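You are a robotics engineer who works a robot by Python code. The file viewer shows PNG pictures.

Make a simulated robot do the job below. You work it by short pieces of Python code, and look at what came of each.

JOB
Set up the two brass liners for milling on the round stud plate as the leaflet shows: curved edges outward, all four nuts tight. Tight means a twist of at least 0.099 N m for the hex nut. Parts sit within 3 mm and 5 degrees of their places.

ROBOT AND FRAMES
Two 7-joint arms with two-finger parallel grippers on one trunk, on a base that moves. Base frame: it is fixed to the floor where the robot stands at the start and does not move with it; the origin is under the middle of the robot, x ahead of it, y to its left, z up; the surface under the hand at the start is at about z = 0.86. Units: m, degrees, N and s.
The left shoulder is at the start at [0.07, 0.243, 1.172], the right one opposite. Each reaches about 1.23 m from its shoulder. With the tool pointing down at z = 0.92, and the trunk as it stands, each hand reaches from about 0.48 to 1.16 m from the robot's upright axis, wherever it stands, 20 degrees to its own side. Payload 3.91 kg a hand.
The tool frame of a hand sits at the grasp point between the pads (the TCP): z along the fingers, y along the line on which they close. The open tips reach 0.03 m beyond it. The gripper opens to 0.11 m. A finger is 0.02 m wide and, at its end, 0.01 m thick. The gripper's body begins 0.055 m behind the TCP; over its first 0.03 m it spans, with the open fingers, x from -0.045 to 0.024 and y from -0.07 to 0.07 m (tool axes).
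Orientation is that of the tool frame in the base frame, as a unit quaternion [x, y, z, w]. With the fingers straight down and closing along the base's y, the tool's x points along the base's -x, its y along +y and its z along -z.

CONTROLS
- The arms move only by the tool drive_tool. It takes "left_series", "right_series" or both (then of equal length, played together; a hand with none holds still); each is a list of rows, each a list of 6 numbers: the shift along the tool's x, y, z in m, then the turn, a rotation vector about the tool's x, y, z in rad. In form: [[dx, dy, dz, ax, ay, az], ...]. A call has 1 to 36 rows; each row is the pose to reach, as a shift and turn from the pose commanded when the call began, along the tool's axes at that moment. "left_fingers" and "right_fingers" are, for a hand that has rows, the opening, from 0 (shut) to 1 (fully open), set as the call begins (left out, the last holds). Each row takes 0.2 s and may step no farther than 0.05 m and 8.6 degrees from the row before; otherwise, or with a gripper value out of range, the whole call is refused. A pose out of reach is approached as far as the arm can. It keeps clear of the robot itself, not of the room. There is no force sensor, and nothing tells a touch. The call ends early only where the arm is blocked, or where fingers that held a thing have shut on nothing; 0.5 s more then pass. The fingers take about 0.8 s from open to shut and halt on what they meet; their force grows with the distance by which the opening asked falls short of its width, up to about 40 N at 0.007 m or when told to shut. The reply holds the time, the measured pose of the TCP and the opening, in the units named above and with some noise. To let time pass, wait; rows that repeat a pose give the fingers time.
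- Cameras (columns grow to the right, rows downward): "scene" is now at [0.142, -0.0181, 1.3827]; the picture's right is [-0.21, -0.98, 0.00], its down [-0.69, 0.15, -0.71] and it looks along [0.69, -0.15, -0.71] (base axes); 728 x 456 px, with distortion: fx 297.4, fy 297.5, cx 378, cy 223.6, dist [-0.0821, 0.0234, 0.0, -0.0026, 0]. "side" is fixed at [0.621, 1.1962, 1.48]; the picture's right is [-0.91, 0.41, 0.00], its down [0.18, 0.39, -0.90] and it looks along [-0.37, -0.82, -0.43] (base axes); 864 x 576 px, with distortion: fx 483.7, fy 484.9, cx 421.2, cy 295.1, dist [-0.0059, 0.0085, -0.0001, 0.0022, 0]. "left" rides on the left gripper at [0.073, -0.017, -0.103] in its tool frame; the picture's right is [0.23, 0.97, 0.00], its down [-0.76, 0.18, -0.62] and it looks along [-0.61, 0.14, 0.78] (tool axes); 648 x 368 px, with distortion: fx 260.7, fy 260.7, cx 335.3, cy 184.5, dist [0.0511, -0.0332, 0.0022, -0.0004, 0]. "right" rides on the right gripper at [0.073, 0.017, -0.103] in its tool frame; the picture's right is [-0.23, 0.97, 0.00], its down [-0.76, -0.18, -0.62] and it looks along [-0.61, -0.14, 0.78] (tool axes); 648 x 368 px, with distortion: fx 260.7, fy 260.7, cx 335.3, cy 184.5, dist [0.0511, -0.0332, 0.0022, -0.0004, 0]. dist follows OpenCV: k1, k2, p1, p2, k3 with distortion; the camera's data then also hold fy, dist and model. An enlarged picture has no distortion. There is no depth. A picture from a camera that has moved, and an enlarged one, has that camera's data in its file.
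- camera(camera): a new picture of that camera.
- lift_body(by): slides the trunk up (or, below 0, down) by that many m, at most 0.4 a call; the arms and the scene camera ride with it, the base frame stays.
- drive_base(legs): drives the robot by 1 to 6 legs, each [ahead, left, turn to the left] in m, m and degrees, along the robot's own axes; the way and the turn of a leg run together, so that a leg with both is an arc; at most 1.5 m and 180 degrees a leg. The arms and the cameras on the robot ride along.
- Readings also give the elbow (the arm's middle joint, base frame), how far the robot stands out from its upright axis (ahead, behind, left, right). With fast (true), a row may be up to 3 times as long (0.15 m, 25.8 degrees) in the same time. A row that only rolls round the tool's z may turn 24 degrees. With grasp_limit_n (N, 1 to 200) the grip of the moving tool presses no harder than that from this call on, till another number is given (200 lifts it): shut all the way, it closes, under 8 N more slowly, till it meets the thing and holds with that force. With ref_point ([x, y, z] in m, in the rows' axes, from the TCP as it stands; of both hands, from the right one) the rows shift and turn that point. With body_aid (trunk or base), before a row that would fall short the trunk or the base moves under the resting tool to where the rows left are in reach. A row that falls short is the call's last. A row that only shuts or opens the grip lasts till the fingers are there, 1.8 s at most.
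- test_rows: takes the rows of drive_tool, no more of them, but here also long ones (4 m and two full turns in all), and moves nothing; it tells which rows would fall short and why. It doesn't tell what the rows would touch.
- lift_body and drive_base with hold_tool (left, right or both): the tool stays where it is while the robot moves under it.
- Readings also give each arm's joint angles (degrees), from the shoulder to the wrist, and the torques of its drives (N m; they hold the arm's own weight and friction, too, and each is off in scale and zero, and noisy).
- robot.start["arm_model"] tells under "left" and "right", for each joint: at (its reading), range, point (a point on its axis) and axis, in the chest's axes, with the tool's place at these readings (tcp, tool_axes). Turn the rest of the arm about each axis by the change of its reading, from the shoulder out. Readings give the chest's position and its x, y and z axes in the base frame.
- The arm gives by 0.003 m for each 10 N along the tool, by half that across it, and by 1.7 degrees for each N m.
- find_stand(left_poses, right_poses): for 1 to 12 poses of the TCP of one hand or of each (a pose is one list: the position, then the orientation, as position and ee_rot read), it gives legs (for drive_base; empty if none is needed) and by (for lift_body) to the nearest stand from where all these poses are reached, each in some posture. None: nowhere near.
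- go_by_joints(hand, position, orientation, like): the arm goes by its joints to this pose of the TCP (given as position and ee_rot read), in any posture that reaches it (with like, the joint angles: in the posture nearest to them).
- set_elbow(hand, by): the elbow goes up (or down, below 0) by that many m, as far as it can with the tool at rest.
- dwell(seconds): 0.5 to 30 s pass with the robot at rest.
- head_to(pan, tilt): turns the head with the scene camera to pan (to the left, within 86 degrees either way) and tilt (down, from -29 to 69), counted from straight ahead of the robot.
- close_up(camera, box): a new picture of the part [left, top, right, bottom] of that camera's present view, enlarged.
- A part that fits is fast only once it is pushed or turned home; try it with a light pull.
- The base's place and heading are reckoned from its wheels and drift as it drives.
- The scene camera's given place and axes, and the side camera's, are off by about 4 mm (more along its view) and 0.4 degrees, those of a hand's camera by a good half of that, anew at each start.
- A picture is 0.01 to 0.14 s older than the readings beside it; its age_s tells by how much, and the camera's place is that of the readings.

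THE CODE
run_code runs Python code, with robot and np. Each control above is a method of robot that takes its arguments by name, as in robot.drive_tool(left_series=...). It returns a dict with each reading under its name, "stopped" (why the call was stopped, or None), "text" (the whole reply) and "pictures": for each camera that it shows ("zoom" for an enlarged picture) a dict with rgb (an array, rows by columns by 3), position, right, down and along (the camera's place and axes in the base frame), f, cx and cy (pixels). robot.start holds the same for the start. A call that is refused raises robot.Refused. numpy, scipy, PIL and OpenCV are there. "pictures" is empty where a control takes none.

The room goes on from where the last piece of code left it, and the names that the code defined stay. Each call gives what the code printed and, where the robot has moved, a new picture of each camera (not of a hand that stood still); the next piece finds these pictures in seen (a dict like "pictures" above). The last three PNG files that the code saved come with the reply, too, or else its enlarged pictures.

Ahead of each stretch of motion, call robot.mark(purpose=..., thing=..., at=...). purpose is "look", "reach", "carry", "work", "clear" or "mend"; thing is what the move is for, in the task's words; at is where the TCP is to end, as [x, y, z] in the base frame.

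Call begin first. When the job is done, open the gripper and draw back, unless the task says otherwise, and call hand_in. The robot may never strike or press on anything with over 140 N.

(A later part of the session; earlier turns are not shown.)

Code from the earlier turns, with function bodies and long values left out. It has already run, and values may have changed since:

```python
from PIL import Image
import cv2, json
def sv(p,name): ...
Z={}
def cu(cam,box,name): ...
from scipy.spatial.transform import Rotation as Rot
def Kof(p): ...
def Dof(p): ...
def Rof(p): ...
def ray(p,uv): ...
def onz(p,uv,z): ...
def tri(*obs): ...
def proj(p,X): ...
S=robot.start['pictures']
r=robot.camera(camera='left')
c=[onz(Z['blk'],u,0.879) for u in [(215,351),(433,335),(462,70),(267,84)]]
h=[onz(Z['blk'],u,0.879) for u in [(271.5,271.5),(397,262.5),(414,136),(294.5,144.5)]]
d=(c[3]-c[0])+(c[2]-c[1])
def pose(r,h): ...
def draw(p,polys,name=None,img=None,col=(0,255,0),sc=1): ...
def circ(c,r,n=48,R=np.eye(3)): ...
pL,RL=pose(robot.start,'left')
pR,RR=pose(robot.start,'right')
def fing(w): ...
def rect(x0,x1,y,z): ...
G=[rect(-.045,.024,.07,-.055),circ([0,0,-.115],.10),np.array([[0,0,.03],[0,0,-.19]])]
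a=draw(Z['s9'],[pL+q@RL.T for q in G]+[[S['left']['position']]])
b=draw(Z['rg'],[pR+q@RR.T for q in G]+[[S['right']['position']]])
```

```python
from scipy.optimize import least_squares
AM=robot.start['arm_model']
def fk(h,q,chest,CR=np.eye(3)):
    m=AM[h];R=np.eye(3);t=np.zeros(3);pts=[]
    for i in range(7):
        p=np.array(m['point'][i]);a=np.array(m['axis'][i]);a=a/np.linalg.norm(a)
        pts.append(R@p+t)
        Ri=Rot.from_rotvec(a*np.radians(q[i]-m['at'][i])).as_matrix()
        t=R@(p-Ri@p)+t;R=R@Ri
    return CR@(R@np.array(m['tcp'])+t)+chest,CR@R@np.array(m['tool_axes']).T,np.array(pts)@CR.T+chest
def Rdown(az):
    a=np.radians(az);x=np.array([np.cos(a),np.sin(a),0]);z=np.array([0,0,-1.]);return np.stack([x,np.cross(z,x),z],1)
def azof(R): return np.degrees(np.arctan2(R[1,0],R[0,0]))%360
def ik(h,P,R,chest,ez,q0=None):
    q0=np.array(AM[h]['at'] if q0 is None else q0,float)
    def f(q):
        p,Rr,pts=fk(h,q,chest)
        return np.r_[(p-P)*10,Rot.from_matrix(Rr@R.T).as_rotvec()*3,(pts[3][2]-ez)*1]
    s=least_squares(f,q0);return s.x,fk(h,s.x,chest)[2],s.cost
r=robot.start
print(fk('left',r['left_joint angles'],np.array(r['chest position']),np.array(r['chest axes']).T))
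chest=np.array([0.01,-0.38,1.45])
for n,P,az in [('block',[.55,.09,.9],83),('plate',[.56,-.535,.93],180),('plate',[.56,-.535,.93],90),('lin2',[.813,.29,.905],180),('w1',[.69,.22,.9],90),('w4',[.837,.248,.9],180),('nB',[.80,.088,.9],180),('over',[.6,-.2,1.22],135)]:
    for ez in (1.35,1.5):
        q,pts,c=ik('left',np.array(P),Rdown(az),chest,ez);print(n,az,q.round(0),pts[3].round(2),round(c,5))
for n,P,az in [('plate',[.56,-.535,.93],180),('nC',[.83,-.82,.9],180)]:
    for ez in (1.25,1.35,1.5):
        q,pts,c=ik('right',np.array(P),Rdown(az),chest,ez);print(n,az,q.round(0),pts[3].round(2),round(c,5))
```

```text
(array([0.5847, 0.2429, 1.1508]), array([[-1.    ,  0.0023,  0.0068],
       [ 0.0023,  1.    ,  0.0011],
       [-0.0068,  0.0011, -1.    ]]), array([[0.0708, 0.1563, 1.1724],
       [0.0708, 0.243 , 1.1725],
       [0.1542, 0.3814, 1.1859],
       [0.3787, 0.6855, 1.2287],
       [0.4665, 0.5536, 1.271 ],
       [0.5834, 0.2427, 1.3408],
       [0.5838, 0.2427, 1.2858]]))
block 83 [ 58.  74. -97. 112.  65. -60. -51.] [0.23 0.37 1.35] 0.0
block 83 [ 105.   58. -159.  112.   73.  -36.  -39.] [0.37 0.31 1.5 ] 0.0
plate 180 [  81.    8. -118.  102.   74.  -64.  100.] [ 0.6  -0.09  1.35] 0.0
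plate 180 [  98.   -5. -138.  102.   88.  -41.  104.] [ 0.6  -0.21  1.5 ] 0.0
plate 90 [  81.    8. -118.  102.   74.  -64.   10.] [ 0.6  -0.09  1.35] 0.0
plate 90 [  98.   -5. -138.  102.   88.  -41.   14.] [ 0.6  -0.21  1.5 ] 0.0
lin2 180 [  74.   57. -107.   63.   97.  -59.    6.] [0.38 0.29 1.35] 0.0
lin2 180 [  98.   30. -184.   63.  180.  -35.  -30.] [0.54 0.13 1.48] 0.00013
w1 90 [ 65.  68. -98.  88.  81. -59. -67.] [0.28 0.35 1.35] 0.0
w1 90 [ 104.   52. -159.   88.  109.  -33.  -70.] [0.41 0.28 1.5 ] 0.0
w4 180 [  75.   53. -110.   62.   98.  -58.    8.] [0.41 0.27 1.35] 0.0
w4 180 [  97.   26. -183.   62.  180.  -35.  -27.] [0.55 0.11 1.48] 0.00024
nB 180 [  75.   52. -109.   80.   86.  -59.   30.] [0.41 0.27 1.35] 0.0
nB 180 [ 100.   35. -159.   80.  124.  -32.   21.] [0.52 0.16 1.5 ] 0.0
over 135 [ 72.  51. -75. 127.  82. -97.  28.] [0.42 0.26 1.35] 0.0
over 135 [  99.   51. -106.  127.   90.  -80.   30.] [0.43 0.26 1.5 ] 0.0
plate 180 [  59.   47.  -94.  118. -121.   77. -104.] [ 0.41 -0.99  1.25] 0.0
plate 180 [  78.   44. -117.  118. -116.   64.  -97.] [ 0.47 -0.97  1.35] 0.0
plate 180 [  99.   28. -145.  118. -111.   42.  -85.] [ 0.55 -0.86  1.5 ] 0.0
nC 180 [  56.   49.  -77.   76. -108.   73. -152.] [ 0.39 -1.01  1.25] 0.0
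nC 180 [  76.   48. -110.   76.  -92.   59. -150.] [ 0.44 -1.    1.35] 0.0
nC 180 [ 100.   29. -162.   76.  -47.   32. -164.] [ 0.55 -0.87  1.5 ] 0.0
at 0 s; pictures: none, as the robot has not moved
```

```python
robot.mark(purpose='reach',thing='block (stand for parts and stud plate)',at=[0.594,-0.139,1.425])
r=robot.lift_body(by=0.28); print(r['stopped'])
r=robot.drive_base(legs=[[0,-0.38,0]]); print(r['text']); last=r
```

```text
None
time: 7.5
left_position: [0.5931, -0.1377, 1.4246]
left_ee_rot: [-0.005, 1.0, 0.002, 0.0]
left_width: 0.1101
left_joint angles: [99.1, 58.7, -79.3, 126.2, 104.6, -101.8, 69.4]
left_joint torques: [37.69, -0.5, 14.36, -2.87, 0.08, -0.07, 0.21]
left_elbow: [0.3708, 0.3039, 1.5077]
right_position: [0.6538, -0.7546, 1.4179]
right_ee_rot: [-0.005, 1.0, 0.001, -0.002]
right_width: 0.1101
right_joint angles: [73.3, 63.0, -50.1, 117.5, -85.4, 115.4, -127.1]
right_joint torques: [36.13, 12.46, 22.42, 2.67, -0.11, 0.1, 0.11]
right_elbow: [0.3469, -1.0918, 1.3985]
trunk travel left (down, up): [-0.897, 0.043]
robot x, y, heading: [0.0037, -0.384, 0.6]
stands out: [0.715, 0.27, 0.767, 0.81]
chest position: [0.0134, -0.3864, 1.4516]
chest axes: [[0.9999, 0.0097, -0.0082], [-0.0097, 1.0, 0.0013], [0.0083, -0.0013, 1.0]]
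head pan, tilt: [-12.1, 44.5]
at 8 s; pictures: scene, right, left, side
```

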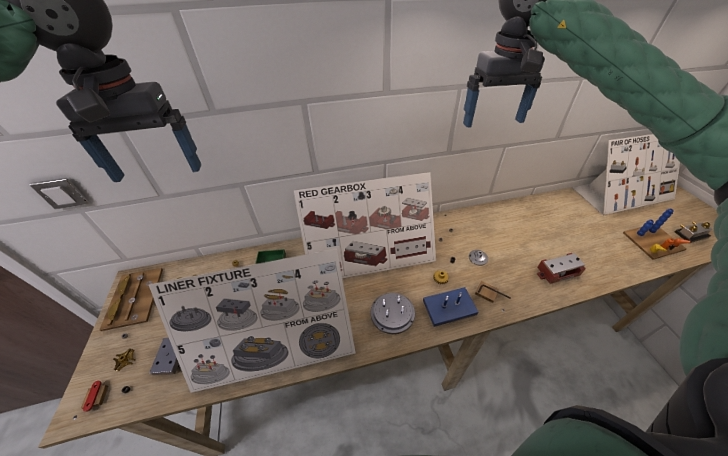

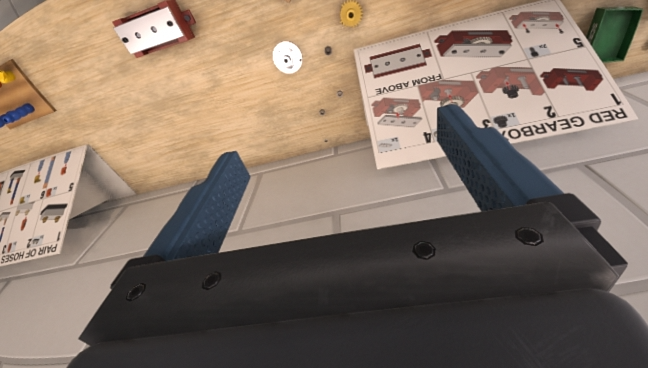

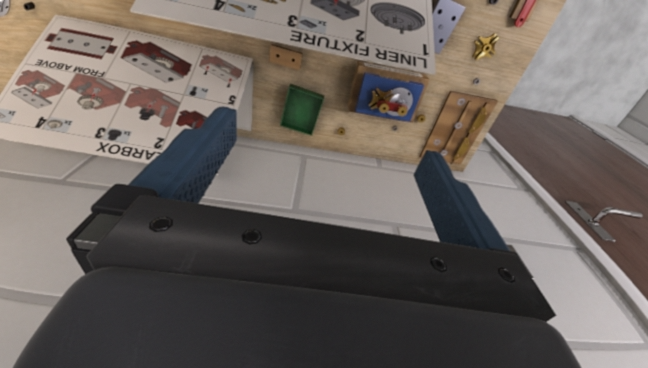

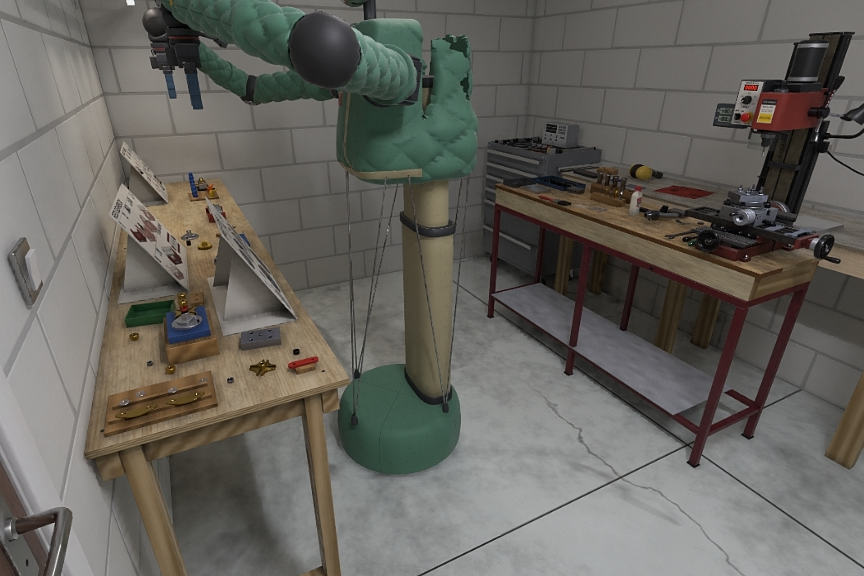

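```python
cu('right',[280,70,388,132],'r3')
cu('scene',[335,275,456,351],'p1')
cu('left',[400,0,508,62],'l3')
cu('left',[380,60,508,170],'l4')
cu('scene',[385,200,506,276],'s10')
cu('scene',[85,260,206,390],'s11')
Image.fromarray(np.vstack([Z['r3']['rgb'],Z['l3']['rgb'],Z['l4']['rgb']])).save('m1.png')
Image.fromarray(np.vstack([Z['s10']['rgb'],Z['s11']['rgb']])).save('m2.png')
sv(Z['p1'],'m3.png')
print(Z['r3']['rgb'].shape,Z['l3']['f'],Z['p1']['f'])
```

```text
(372, 648, 3) 1581.7 1716.0
at 8 s; pictures: m1.png, m2.png, m3.png
```

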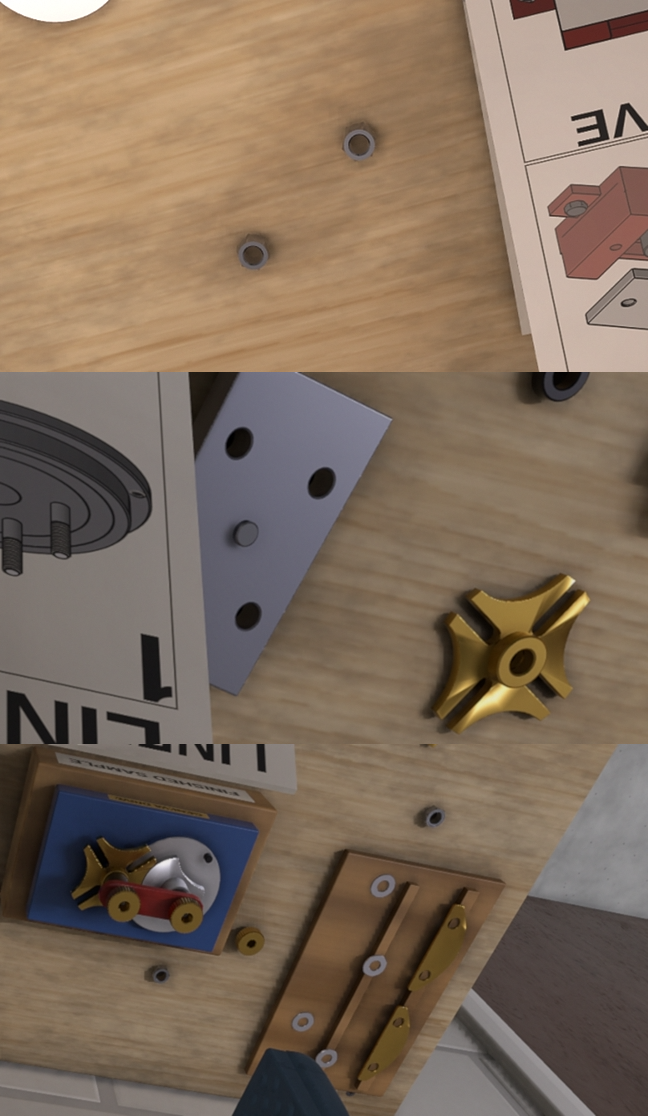

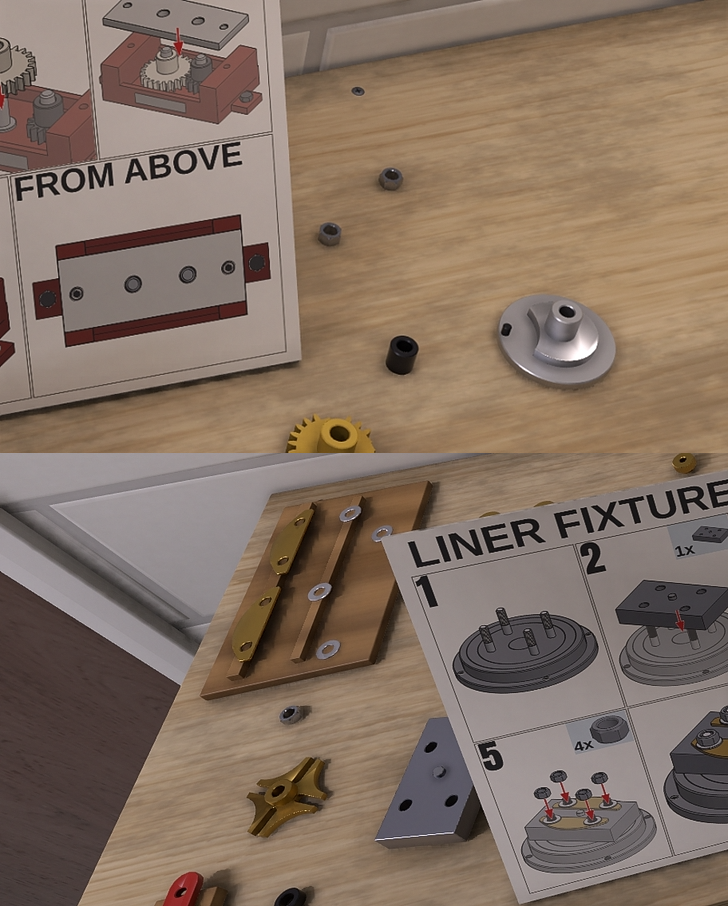

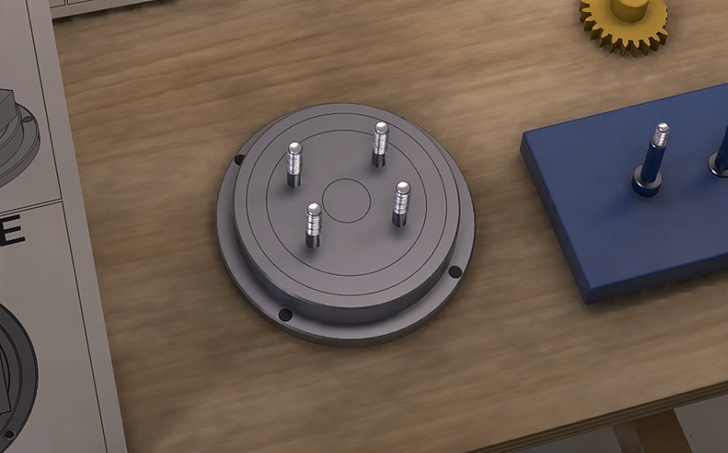

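```python
print('nutC',tri((Z['r3'],(253,254)),(Z['s10'],(391,175))),onz(Z['r3'],(253,254),.867))
print('nutD',tri((Z['r3'],(359,145)),(Z['s10'],(330,231))),onz(Z['r3'],(359,145),.867))
print('red BR',onz(Z['s10'],(300,360),.862))
print('studs',[onz(Z['p1'],u,.911) for u in [(295,148),(381,128),(403,188),(314,209)]])
print('block L',[onz(Z['l3'],u,.88) for u in [(239,70),(321,110),(248,244)]],onz(Z['l3'],(247,161),.884))
print('block S',[onz(Z['s11'],u,.88) for u in [(451,347),(405,352),(431,294)]])
print('washers',[onz(Z['l4'],u,z) for u,z in [((383,141),.87),((374,222),.878),((302,278),.87),((327,314),.878)]])
print('nutA',onz(Z['l4'],(434,73),.867),'B',onz(Z['l4'],(160,231),.867))
print('leaf TL',tri((Z['s11'],(382,80)),(Z['l4'],(296,48))))

from scipy.interpolate import PchipInterpolator
CMD={}
def sync(h,r=None):
    r=r or last; CMD[h]=pose(r,h)
sync('left');sync('right')
def rows_of(h,poses):
    p0,R0=CMD[h]
    return [list(map(float,np.r_[R0.T@(p-p0),Rot.from_matrix(R0.T@R).as_rotvec()])) for p,R in poses]
def smooth_path(W,rad):
    W=[np.array(w,float) for w in W];out=[W[0]]
    for i in range(1,len(W)-1):
        a,b,c=W[i-1],W[i],W[i+1];la=np.linalg.norm(b-a);lc=np.linalg.norm(c-b)
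        ri=rad[i-1] if hasattr(rad,'__len__') else rad
        ra=min(ri,la*(0.8 if i==1 else .5));rc=min(ri,lc*(0.8 if i==len(W)-2 else .5))
        s=b+(a-b)/la*ra;e=b+(c-b)/lc*rc
        for t in np.linspace(0,1,25): out.append((1-t)**2*s+2*t*(1-t)*b+t*t*e)
    out.append(W[-1]);P=np.array(out);s=np.r_[0,np.cumsum(np.linalg.norm(np.diff(P,axis=0),axis=1)+1e-12)]
    return P,s
def plan(h,W,R1=None,rad=0.1,vmax=0.047,acc=0.012,v0=0.004,v1=0.004,turn=(0,1),wmax=8.0):
    p0,R0=CMD[h];R1=R0 if R1 is None else R1
    P,s=smooth_path([p0]+list(W),rad);L=s[-1];rv=Rot.from_matrix(R0.T@R1).as_rotvec()
    for n in range(1,200):
        i=np.arange(n);v=np.minimum(vmax,np.minimum(v0+acc*i,v1+acc*(n-1-i)))
        if v.sum()<L-1e-9: continue
        u=np.cumsum(v)/v.sum()
        w=np.clip((u-turn[0])/(turn[1]-turn[0]),0,1);w=0.5*w+0.5*w*w*(3-2*w)
        if np.degrees(np.linalg.norm(rv))*np.diff(np.r_[0,w]).max()<=wmax: break
    return [(np.array([np.interp(a*L,s,P[:,k]) for k in range(3)]),R0@Rot.from_rotvec(rv*b).as_matrix()) for a,b in zip(u,w)]
LOG=[]
def show(r,h):
    p,R=pose(r,h);pc,Rc=CMD[h]
    print(h,'t',r['time'],'p',p,'err mm',((p-pc)*1000).round(1),'rot err',np.degrees(Rot.from_matrix(R@Rc.T).as_rotvec()).round(2),'az %.1f'%azof(R),'w',r[h+'_width'],'stop',r['stopped'])
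    print('   q',r[h+'_joint angles'],'tau',r[h+'_joint torques'],'elbow',r[h+'_elbow'],'chest z',r['chest position'][2])
def run(h,poses,width=None,quiet=False,**kw):
    global last
    while poses:
        ch,poses=poses[:36],poses[36:]
        a={h+'_series':rows_of(h,ch)}
        if width is not None: a[h+'_fingers']=float(np.clip(width/0.11,0,1))
        r=robot.drive_tool(**a,**kw);last=r;CMD[h]=ch[-1];LOG.append({k:v for k,v in r.items() if k!='pictures'})
        if r['stopped']:
            print(r['text']);show(r,h);sync(h);raise RuntimeError('stopped')
    if not quiet: show(r,h)
    return r
def test(h,poses): return robot.test_rows(**{h+'_series':rows_of(h,poses[:36])})['text']
T=plan('left',[[0.57,0.13,1.30],[0.55,0.105,1.02]],Rdown(83.3),rad=0.16,turn=(0,0.8))
print(len(T),test('left',T));print(np.array([t[0] for t in T]))
```

```text
nutC (array([ 0.8531, -0.8327,  0.8512]), [1.54, 1.54]) [ 0.8457 -0.8316  0.867 ]
nutD (array([ 0.8151, -0.7767,  0.8514]), [0.94, 0.94]) [ 0.809  -0.7765  0.867 ]
red BR [ 0.7154 -0.7194  0.862 ]
studs [array([ 0.5751, -0.5087,  0.911 ]), array([ 0.5775, -0.5529,  0.911 ]), array([ 0.5435, -0.5551,  0.911 ]), array([ 0.5413, -0.5106,  0.911 ])]
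block L [array([0.5261, 0.0686, 0.88  ]), array([0.53 , 0.102, 0.88 ]), array([0.5741, 0.0972, 0.88  ])] [0.55   0.0828 0.884 ]
block S [array([0.5189, 0.0749, 0.88  ]), array([0.5221, 0.1086, 0.88  ]), array([0.5661, 0.1031, 0.88  ])]
washers [array([0.6881, 0.2173, 0.87  ]), array([0.7468, 0.2403, 0.878 ]), array([0.8098, 0.2129, 0.87  ]), array([0.833 , 0.2455, 0.878 ])]
nutA [0.6348 0.2285 0.867 ] B [0.7988 0.0823 0.867 ]
leaf TL (array([0.5933, 0.018 , 1.1237]), [3.37, 3.37])
24 every row is in reach
[[ 0.5929 -0.1356  1.4236]
 [ 0.5922 -0.1272  1.4197]
 [ 0.5909 -0.1124  1.4128]
 [ 0.5891 -0.0914  1.403 ]
 [ 0.587  -0.0667  1.3915]
 [ 0.5848 -0.0419  1.38  ]
 [ 0.5827 -0.0172  1.3685]
 [ 0.5805  0.0071  1.3562]
 [ 0.5782  0.0302  1.3416]
 [ 0.5759  0.0514  1.3246]
 [ 0.5734  0.0705  1.3051]
 [ 0.5709  0.0865  1.2832]
 [ 0.5685  0.0993  1.2591]
 [ 0.566   0.1085  1.2335]
 [ 0.5637  0.1143  1.2069]
 [ 0.5615  0.1168  1.1797]
 [ 0.5595  0.1166  1.1525]
 [ 0.5575  0.1144  1.1253]
 [ 0.5556  0.112   1.0981]
 [ 0.5536  0.1095  1.0709]
 [ 0.552   0.1075  1.0478]
 [ 0.5508  0.106   1.0316]
 [ 0.5502  0.1052  1.0223]
 [ 0.55    0.105   1.02  ]]
at 8 s; pictures: scene, side
```

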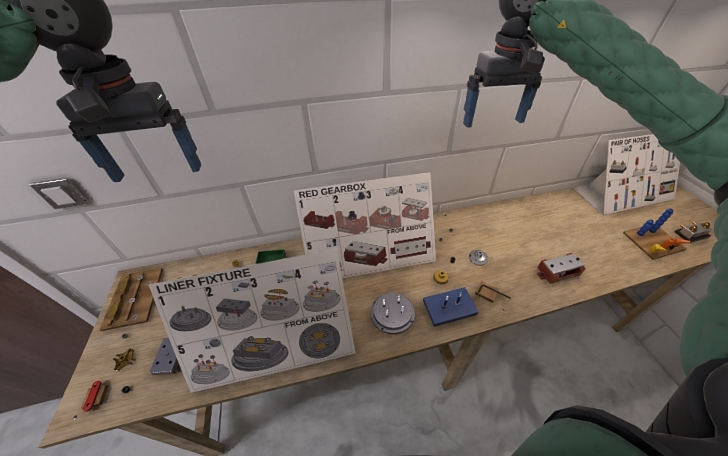

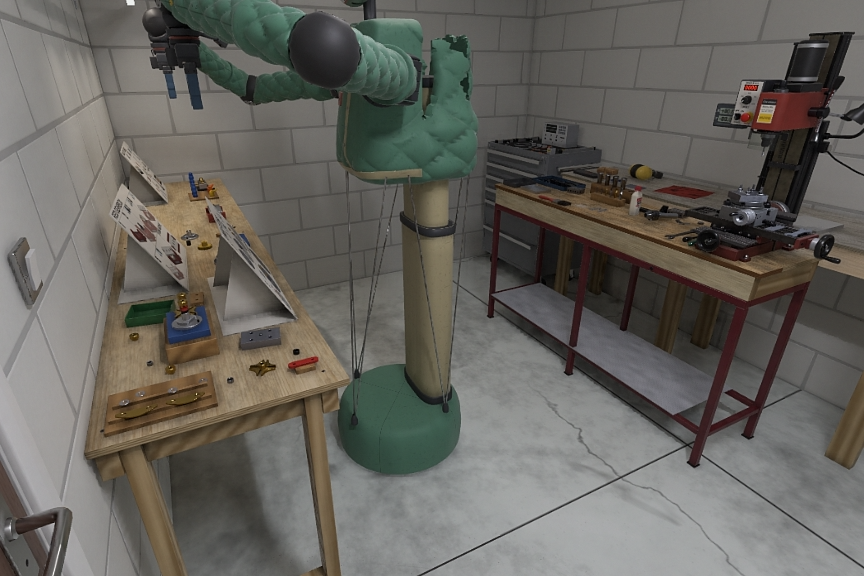

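```python
robot.mark(purpose='reach',thing='block',at=[0.55,0.086,0.897])
T=plan('left',[[0.56,0.115,1.30],[0.55,0.095,1.02]],Rdown(83.3),rad=0.16,turn=(0,0.9),wmax=8.4)
r=run('left',T)
OBS=[]
def snap(h,box,name):
    p=cu(h,box,name);p['tool']=pose(last,h);p['hand']=h;p['w']=last[h+'_width'];return p
def snap_at(h,X,name,w=108,hh=None):
    p=robot.camera(camera=h)['pictures'][h];u,v=proj(p,[X])[0];H,W=p['rgb'].shape[:2]
    hh=hh or w*H/W
    x0=int(round(np.clip(u-w/2,0,W-w)));y0=int(round(np.clip(v-hh/2,0,H-hh)))
    box=[x0,y0,x0+int(w),y0+int(hh)]
    return snap(h,box,name) if h in('left','right') else cu(h,box,name)
snap_at('left',[.55,.086,.88],'b1',120)
for i in range(4):
    p=robot.camera(camera='left')['pictures']['left'];print(p['position'],p['right'],p['along'])
```

```text
left t 12.9 p [0.5479 0.0945 1.0208] err mm [-2.1 -0.5  0.8] rot err [-0.16  0.01  0.05] az 83.4 w 0.1101 stop None
   q [69.9, 80.5, -96.9, 121.1, 72.2, -68.8, -53.0] tau [25.4, 14.79, 13.63, 4.6, 0.18, -0.01, 0.16] elbow [0.1816, 0.384, 1.4065] chest z 1.4508
[0.5396 0.1703 1.1251] [ 0.9937  0.1128 -0.001 ] [ 0.0696 -0.6197 -0.7818]
[0.5396 0.1703 1.1251] [ 0.9937  0.1128 -0.001 ] [ 0.0696 -0.6197 -0.7818]
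[0.5396 0.1703 1.1251] [ 0.9937  0.1128 -0.001 ] [ 0.0696 -0.6197 -0.7818]
[0.5396 0.1703 1.1251] [ 0.9937  0.1128 -0.001 ] [ 0.0696 -0.6197 -0.7818]
at 13 s; pictures: scene, right, left, side, b1.png
```

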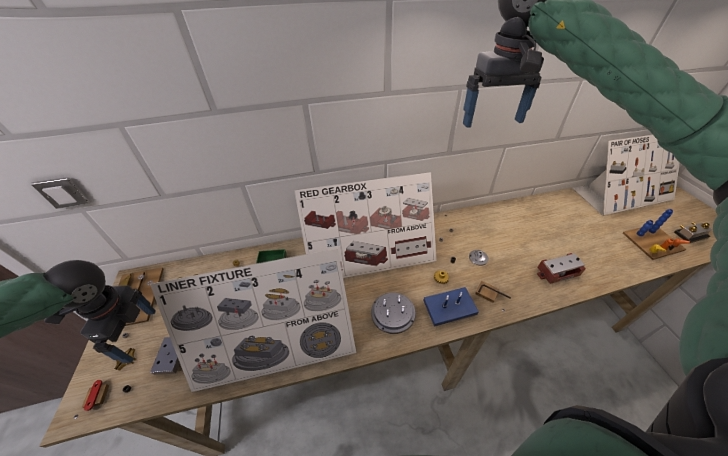

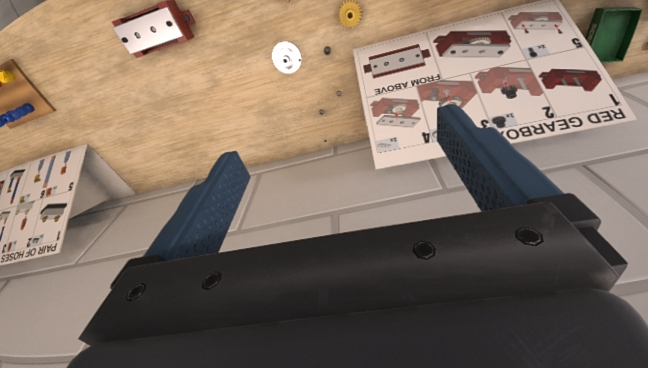

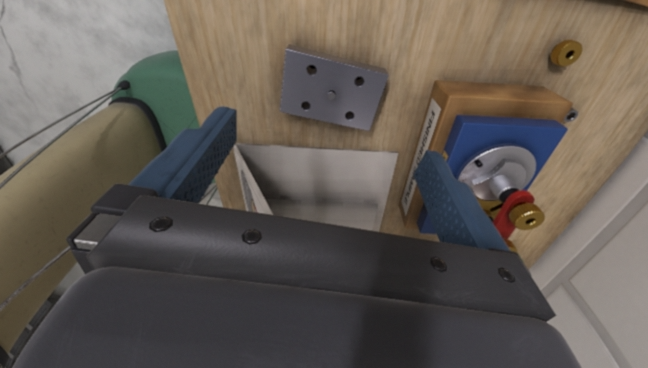

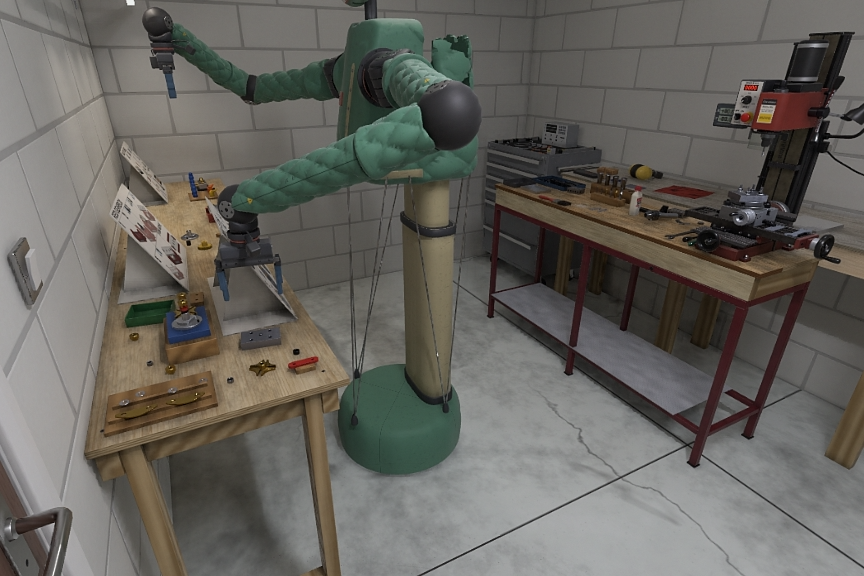

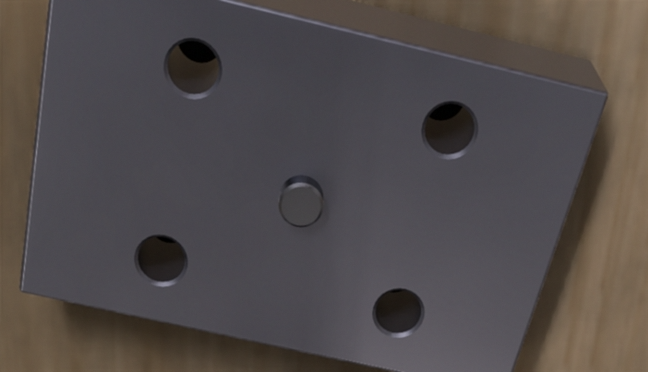

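```python
for rr in (robot.start,last):
    for h in ('left','right'):
        if h in rr['pictures']:
            p,R=pose(rr,h);c=rr['pictures'][h];print(h,R.T@(c['position']-p),(R.T@Rof(c)).T.ravel())
uv=[(193,68),(449.5,129.5),(398.5,312.5),(161.5,260.5)]
for z in(.878,.88,.882):
    H=np.array([onz(Z['b1'],u,z) for u in uv]);d=H[1]-H[0]+H[2]-H[3]
    print(z,H.mean(0),[round(np.linalg.norm(H[i]-H[(i+1)%4])*1000,2) for i in range(4)],np.degrees(np.arctan2(d[1],d[0])))
print(tri((Z['b1'],uv[0]),(Z['l3'],(321,110))),tri((Z['b1'],uv[1]),(Z['l3'],(248,244))),tri((Z['b1'],uv[3]),(Z['l3'],(239,70))))
print('leaflet base edge',onz(seen['left'],(238,144),.861),onz(seen['left'],(398,153),.861))
print(last['text'])
cu('scene',[40,240,200,380],'c1')
```

```text
left [ 0.0729 -0.0162 -0.1029] [ 0.2243  0.9745 -0.0002 -0.7627  0.1754 -0.6225 -0.6066  0.1397  0.7827]
right [ 0.0727  0.0161 -0.1041] [-0.2293  0.9733 -0.0033 -0.7603 -0.1813 -0.6239 -0.6078 -0.1406  0.7816]
0.878 [0.546  0.0828 0.878 ] [np.float64(44.26), np.float64(33.8), np.float64(44.24), np.float64(33.82)] -6.471401926900724
0.88 [0.5459 0.0835 0.88  ] [np.float64(43.9), np.float64(33.53), np.float64(43.89), np.float64(33.55)] -6.471401926900729
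0.882 [0.5459 0.0842 0.882 ] [np.float64(43.54), np.float64(33.25), np.float64(43.53), np.float64(33.27)] -6.47140192690074
(array([0.528 , 0.1023, 0.8797]), [2.04, 2.04]) (array([0.572 , 0.0974, 0.8789]), [2.2, 2.2]) (array([0.5242, 0.0689, 0.8796]), [1.94, 1.94])
leaflet base edge [0.4456 0.0074 0.861 ] [0.6312 0.0166 0.861 ]
time: 12.9
left_position: [0.5479, 0.0945, 1.0208]
left_ee_rot: [0.747, 0.665, -0.001, 0.001]
left_width: 0.1101
left_joint angles: [69.9, 80.5, -96.9, 121.1, 72.2, -68.8, -53.0]
left_joint torques: [25.4, 14.79, 13.63, 4.6, 0.18, -0.01, 0.16]
left_elbow: [0.1816, 0.384, 1.4065]
right_position: [0.6544, -0.7511, 1.4197]
right_ee_rot: [-0.006, 1.0, 0.0, -0.002]
right_width: 0.1101
right_joint angles: [73.3, 62.8, -50.2, 117.3, -85.5, 115.3, -127.2]
right_joint torques: [35.69, 13.39, 22.65, 1.22, -0.11, 0.05, -0.03]
right_elbow: [0.3461, -1.0916, 1.3954]
left joints allow a turn about the tool's z of: [120.0, -220.0]
trunk travel left (down, up): [-0.897, 0.043]
robot x, y, heading: [0.0037, -0.3838, 0.6]
stands out: [0.715, 0.27, 0.855, 0.806]
chest position: [0.0112, -0.3838, 1.4508]
chest axes: [[0.9999, 0.0099, -0.007], [-0.0099, 1.0, -0.0006], [0.007, 0.0007, 1.0]]
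head pan, tilt: [-12.1, 44.5]
at 13 s; pictures: c1.png
```

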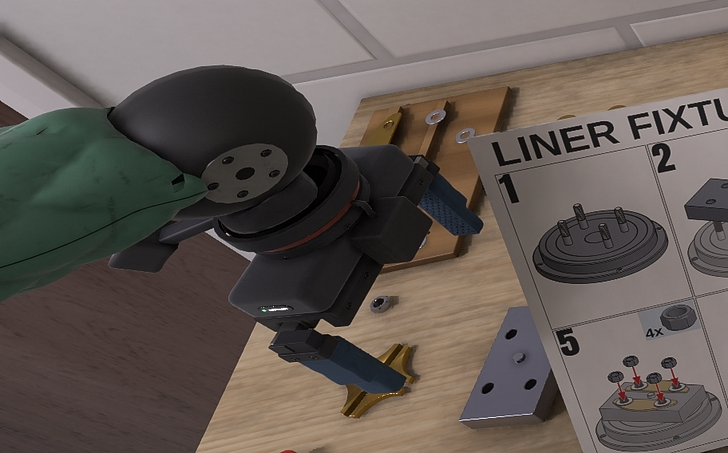

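```python
print(last['pictures'].keys())
print(seen['left']['position'],seen['left']['right'],seen['left']['along'])
import time
for i in range(3):
    p=robot.camera(camera='left')['pictures']['left'];print(p['position'],p['right'],p['along'],p['age_s'])
print(Z['b1']['position'])
print(seen['right']['position'],seen['scene']['position'])
snap('left',[150,95,258,157],'lf1');snap('left',[400,135,508,197],'lf2')
a=np.vstack([Z['lf1']['rgb'],Z['lf2']['rgb']]).astype(float)
Image.fromarray(cv2.resize(np.clip(a*2,0,255).astype(np.uint8),None,fx=1.5,fy=1.5)).save('m1.png')
```

```text
dict_keys([])
[0.5396 0.1703 1.1251] [ 0.9937  0.1128 -0.001 ] [ 0.0696 -0.6197 -0.7818]
[0.5396 0.1703 1.1251] [ 0.9937  0.1128 -0.001 ] [ 0.0696 -0.6197 -0.7818] 0.039
[0.5396 0.1703 1.1251] [ 0.9937  0.1128 -0.001 ] [ 0.0696 -0.6197 -0.7818] 0.039
[0.5396 0.1703 1.1251] [ 0.9937  0.1128 -0.001 ] [ 0.0696 -0.6197 -0.7818] 0.039
[0.5396 0.1703 1.1251]
[ 0.5801 -0.7358  1.5223] [ 0.1436 -0.3991  1.6628]
at 13 s; pictures: lf1.png, lf2.png, m1.png
```

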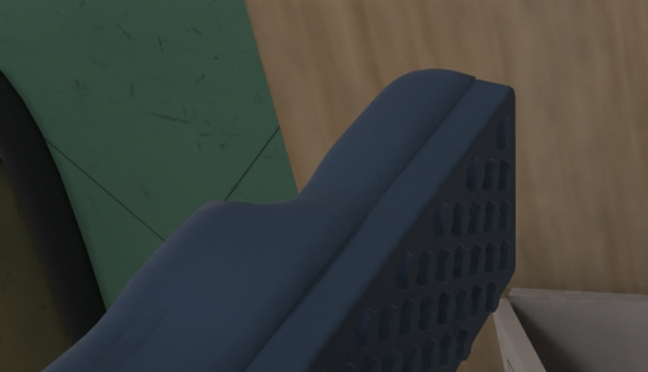

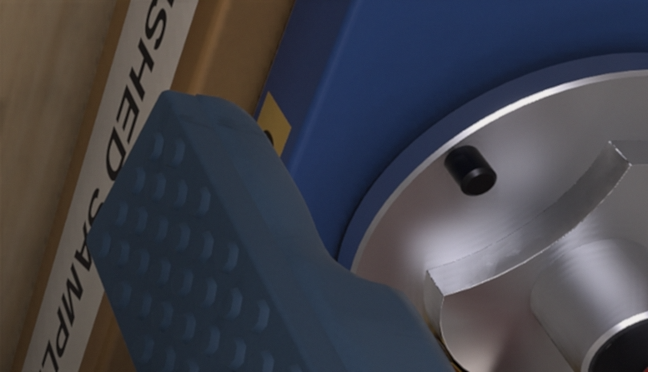

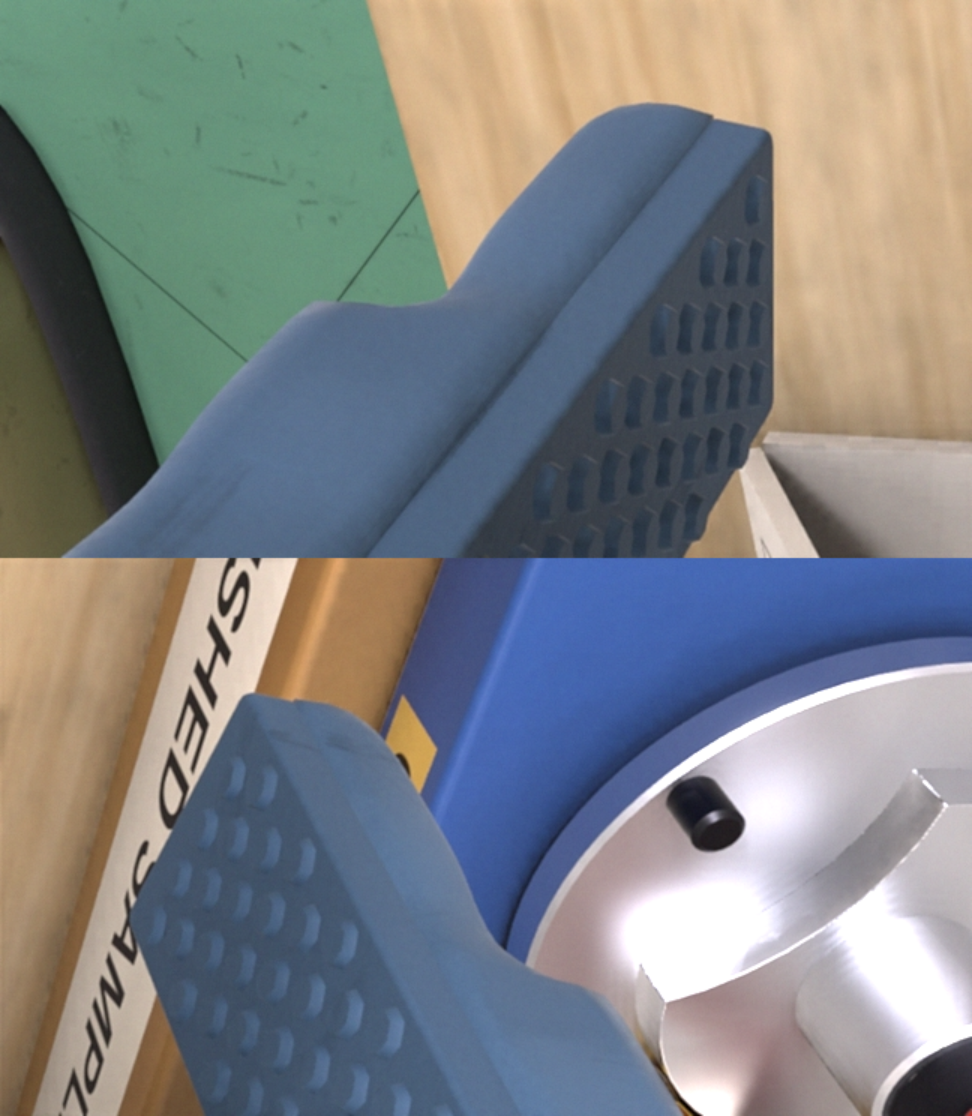

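```python
def mount(h):
    s=-1 if h=='left' else 1
    t=np.array([0.0732,s*0.017,-0.1034]);a=np.arctan2(.017,.0732);b=np.radians(38.5)
    al=np.array([-np.sin(b)*np.cos(a),-s*np.sin(b)*np.sin(a),np.cos(b)]);ri=np.array([-s*np.sin(a),np.cos(a),0])
    return t,np.stack([ri,np.cross(al,ri),al],1)
print(mount('left')[1].T,mount('right')[1].T)
CAL={'left':np.zeros(6),'right':np.zeros(6)}
def orth(R):
    u,_,v=np.linalg.svd(R);return u@v
def toolof(p,h):
    t,M=mount(h);R=orth(Rof(p))@M.T;return p['position']-R@t,R
def withpose(p,pos,R):
    q=dict(p);q['position']=pos;q['right'],q['down'],q['along']=R.T;return q
def intool(p,h,cal=None):
    cal=CAL[h] if cal is None else cal;t,M=mount(h)
    return withpose(p,t+cal[:3],Rot.from_rotvec(cal[3:]).as_matrix()@M)
def inbase(p,h,cal=None,tool=None):
    q=intool(p,h,cal);P,R=toolof(p,h) if tool is None else tool
    return withpose(p,P+R@q['position'],R@Rof(q))
def pairtri(p1,u1,p2,u2,w):
    a=dict(p1);a['position']=p1['position']+[0,w/2,0];b=dict(p2);b['position']=p2['position']-[0,w/2,0]
    return tri((a,u1),(b,u2))
f1,f2=intool(Z['lf1'],'left'),intool(Z['lf2'],'left')
print(pairtri(f1,(515,86),f2,(166,88),.1101),pairtri(f1,(515,274),f2,(85,239),.1101))
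print(toolof(Z['b1'],'left')[0],toolof(S['left'],'left')[0],robot.start['left_position'],toolof(Z['l3'],'left')[0])
print(toolof(S['right'],'right')[0],robot.start['right_position'],toolof(Z['r3'],'right')[0],toolof(seen['right'],'right')[0],last['right_position'])
```

```text
[[ 0.2262  0.9741  0.    ]
 [-0.7623  0.177  -0.6225]
 [-0.6064  0.1408  0.7826]] [[-0.2262  0.9741  0.    ]
 [-0.7623 -0.177  -0.6225]
 [-0.6064 -0.1408  0.7826]]
(array([ 0.0067, -0.0006,  0.0317]), [0.01, 0.01]) (array([-0.0128, -0.0007,  0.032 ]), [0.11, 0.11])
[0.548  0.0955 1.0218] [0.5942 0.242  1.1445] [0.5939, 0.2413, 1.145] [ 0.5923 -0.1377  1.424 ]
[ 0.6492 -0.3752  1.1394] [0.6485, -0.3744, 1.1386] [ 0.6544 -0.7544  1.419 ] [ 0.6533 -0.7521  1.4188] [0.6544, -0.7511, 1.4197]
at 13 s; pictures: none, as the robot has not moved
```

```python
CAL['left'][:3]=[0.003,0.0006,-0.0018]
def meas(h):
    p=robot.camera(camera=h)['pictures'][h];a,Ra=toolof(p,h);b,Rb=pose(last,h)
    return (a+b)/2,orth(Ra*0.6+Rb*0.4)
def resync(h,k=0.7):
    p,R=meas(h);pc,Rc=CMD[h];CMD[h]=(pc+k*(p-pc),orth(Rc+k*(R-Rc)))
resync('left',0.9)
r=run('left',plan('left',[[0.547,0.0858,0.95],[0.547,0.0858,0.895]],Rdown(83.5),rad=0.04,acc=0.008,v1=0.002))
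print(meas('left')[0]-CMD['left'][0])
snap('left',[225,110,445,250],'b2')
cu('scene',[80,260,220,380],'c1');
```

```text
time: 14.9
left_position: [0.5466, 0.0858, 0.9092]
left_ee_rot: [0.747, 0.665, -0.003, -0.002]
left_width: 0.1101
left_joint angles: [63.8, 74.4, -101.6, 114.3, 65.9, -60.3, -50.1]
left_joint torques: [27.46, 19.14, 12.82, 5.97, 0.06, 0.01, 0.18]
left_elbow: [0.2197, 0.3701, 1.3635]
right_position: [0.6545, -0.7514, 1.4196]
right_ee_rot: [-0.006, 1.0, 0.0, -0.002]
right_width: 0.1101
right_joint angles: [73.3, 62.9, -50.2, 117.3, -85.5, 115.4, -127.2]
right_joint torques: [35.38, 12.87, 21.66, 1.11, -0.13, -0.03, 0.04]
right_elbow: [0.346, -1.0908, 1.3969]
left joints allow a turn about the tool's z of: [120.0, -220.0]
trunk travel left (down, up): [-0.896, 0.044]
robot x, y, heading: [0.0037, -0.3838, 0.6]
stands out: [0.715, 0.27, 0.841, 0.806]
chest position: [0.0115, -0.3841, 1.4505]
chest axes: [[0.9999, 0.0099, -0.0072], [-0.0099, 1.0, -0.0005], [0.0072, 0.0005, 1.0]]
head pan, tilt: [-12.1, 44.5]
stopped in row 9 (left hand): the arm was blocked; the commanded pose is now the measured one
left t 14.9 p [0.5466 0.0858 0.9092] err mm [-0.4  0.  14.2] rot err [-0.06  0.41 -0.15] az 83.4 w 0.1101 stop stopped in row 9 (left hand): the arm was blocked; the commanded pose is now the measured one
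   q [63.8, 74.4, -101.6, 114.3, 65.9, -60.3, -50.1] tau [27.46, 19.14, 12.82, 5.97, 0.06, 0.01, 0.18] elbow [0.2197, 0.3701, 1.3635] chest z 1.4505
Traceback (most recent call last):
  File "code20", line 9, in <module>
    r=run('left',plan('left',[[0.547,0.0858,0.95],[0.547,0.0858,0.895]],Rdown(83.5),rad=0.04,acc=0.008,v1=0.002))
  File "code15", line 53, in run
    print(r['text']);show(r,h);sync(h);raise RuntimeError('stopped')
                                       ^^^^^^^^^^^^^^^^^^^^^^^^^^^^^
RuntimeError: stopped
at 15 s; pictures: scene, left, side
```

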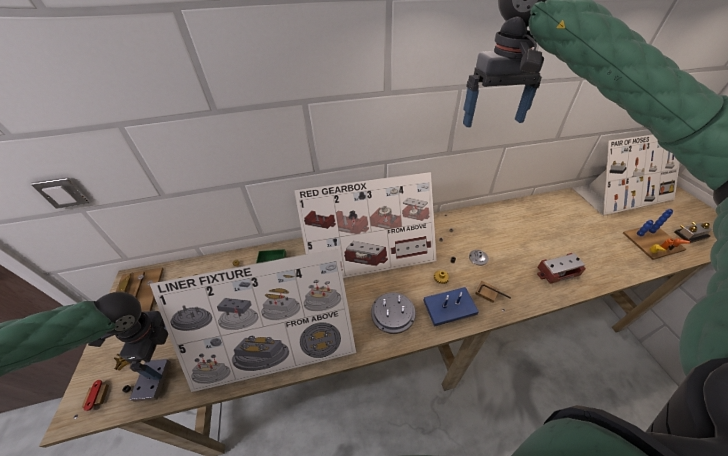

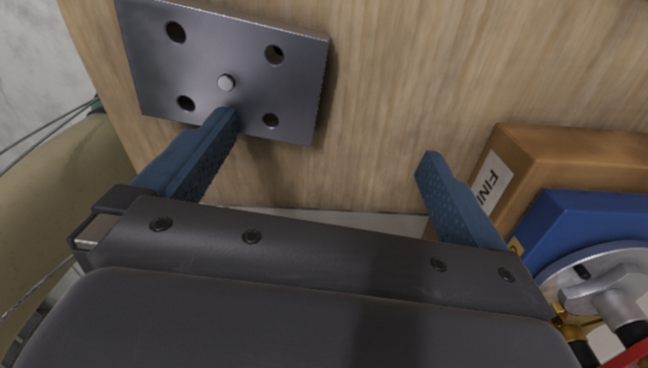

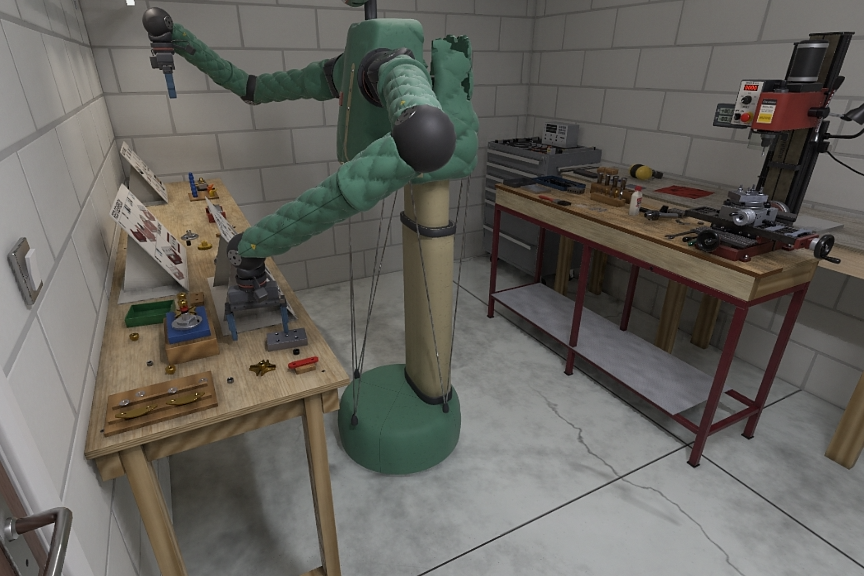

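```python
snap('left',[100,0,360,150],'b2')
cu('side',[215,290,335,380],'c2');
cu('scene',[70,330,200,420],'c1');
print(meas('left'))
```

```text
(array([0.5465, 0.0861, 0.9088]), array([[ 0.1158,  0.9932, -0.0069],
       [ 0.9933, -0.1158, -0.0013],
       [-0.0021, -0.0067, -1.    ]]))
at 15 s; pictures: b2.png, c2.png, c1.png
```

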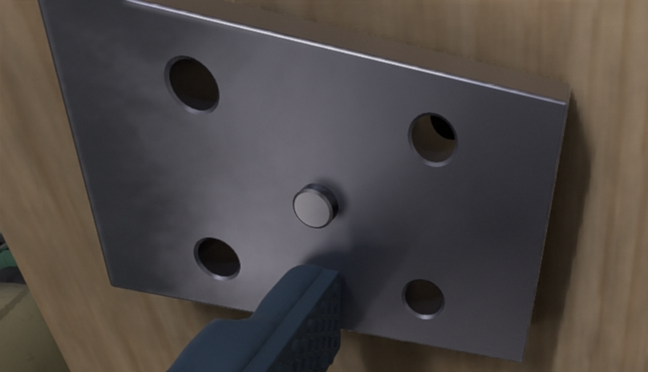

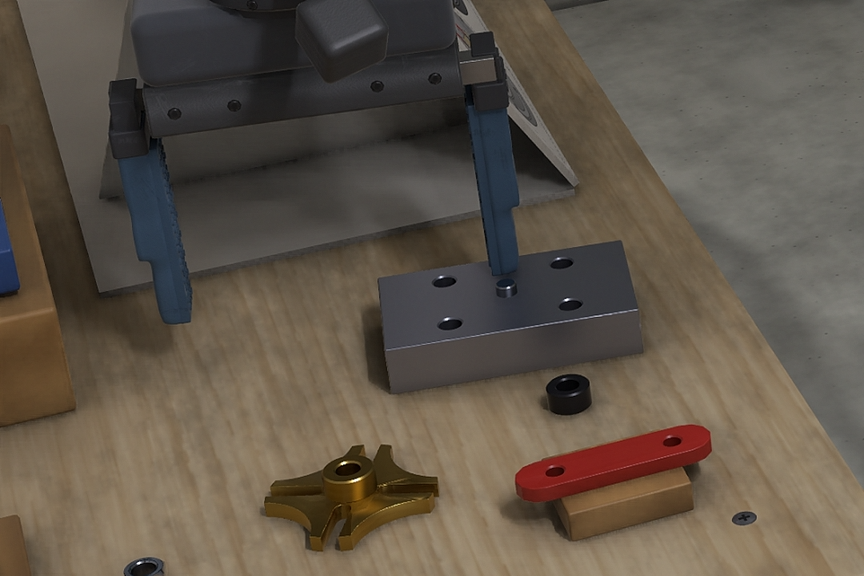

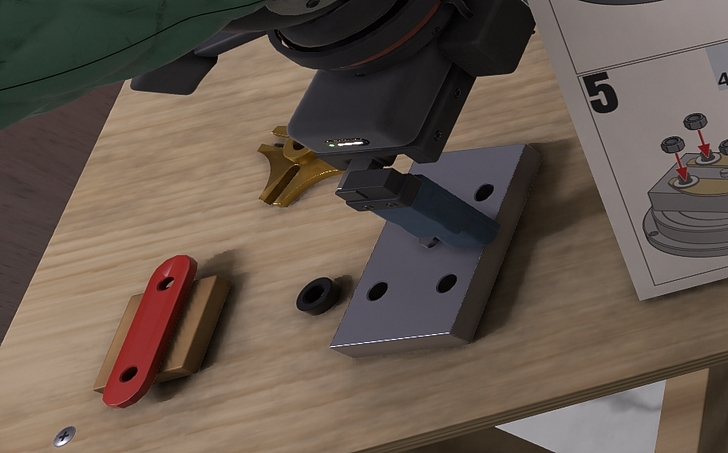

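```python
PAT=np.array([[-.022,.017,0],[.022,.017,0],[.022,-.017,0],[-.022,-.017,0]])
def Rz(d): return Rot.from_euler('z',d,degrees=True).as_matrix()
def fitpat(p,uv,x0,pat=PAT):
    def f(x): return (proj(p,pat@Rz(x[3]).T+x[:3])-np.array(uv)).ravel()
    s=least_squares(f,x0,x_scale=[.001,.001,.001,1]);return s.x,s.fun.round(1)
x,res=fitpat(inbase(Z['b2'],'left',tool=meas('left')),[(191.5,83.5),(433,139),(423,299),(217.5,258.5)],[.49,.1,.88,-6]);print(x,res)
BLK=x
assert abs(x[2]-.88)<.004
robot.mark(purpose='mend',thing='block',at=[float(x[0]),float(x[1]),0.895])
CMD['left']=meas('left');p0=CMD['left'][0]
r=run('left',plan('left',[p0+[0,0,.024],[x[0],x[1],.933],[x[0],x[1],.918]],Rdown(90+x[3]),rad=0.014,acc=0.008,v1=0.003))
snap('left',[215,90,455,240],'b3');
```

```text
[ 0.4897  0.1162  0.8782 -5.6669] [ 0.7 -0.1 -0.1 -0.7 -0.4  0.4 -0.3  0.5]
left t 16.8 p [0.4901 0.1174 0.9199] err mm [0.4 1.2 1.9] rot err [-0.09 -0.24  0.08] az 84.4 w 0.1101 stop None
   q [61.5, 81.3, -101.5, 119.1, 63.5, -58.0, -50.2] tau [22.09, 21.21, 11.67, 6.36, 0.04, -0.03, 0.23] elbow [0.1606, 0.3914, 1.3896] chest z 1.4505
at 17 s; pictures: scene, left, side, b3.png
```

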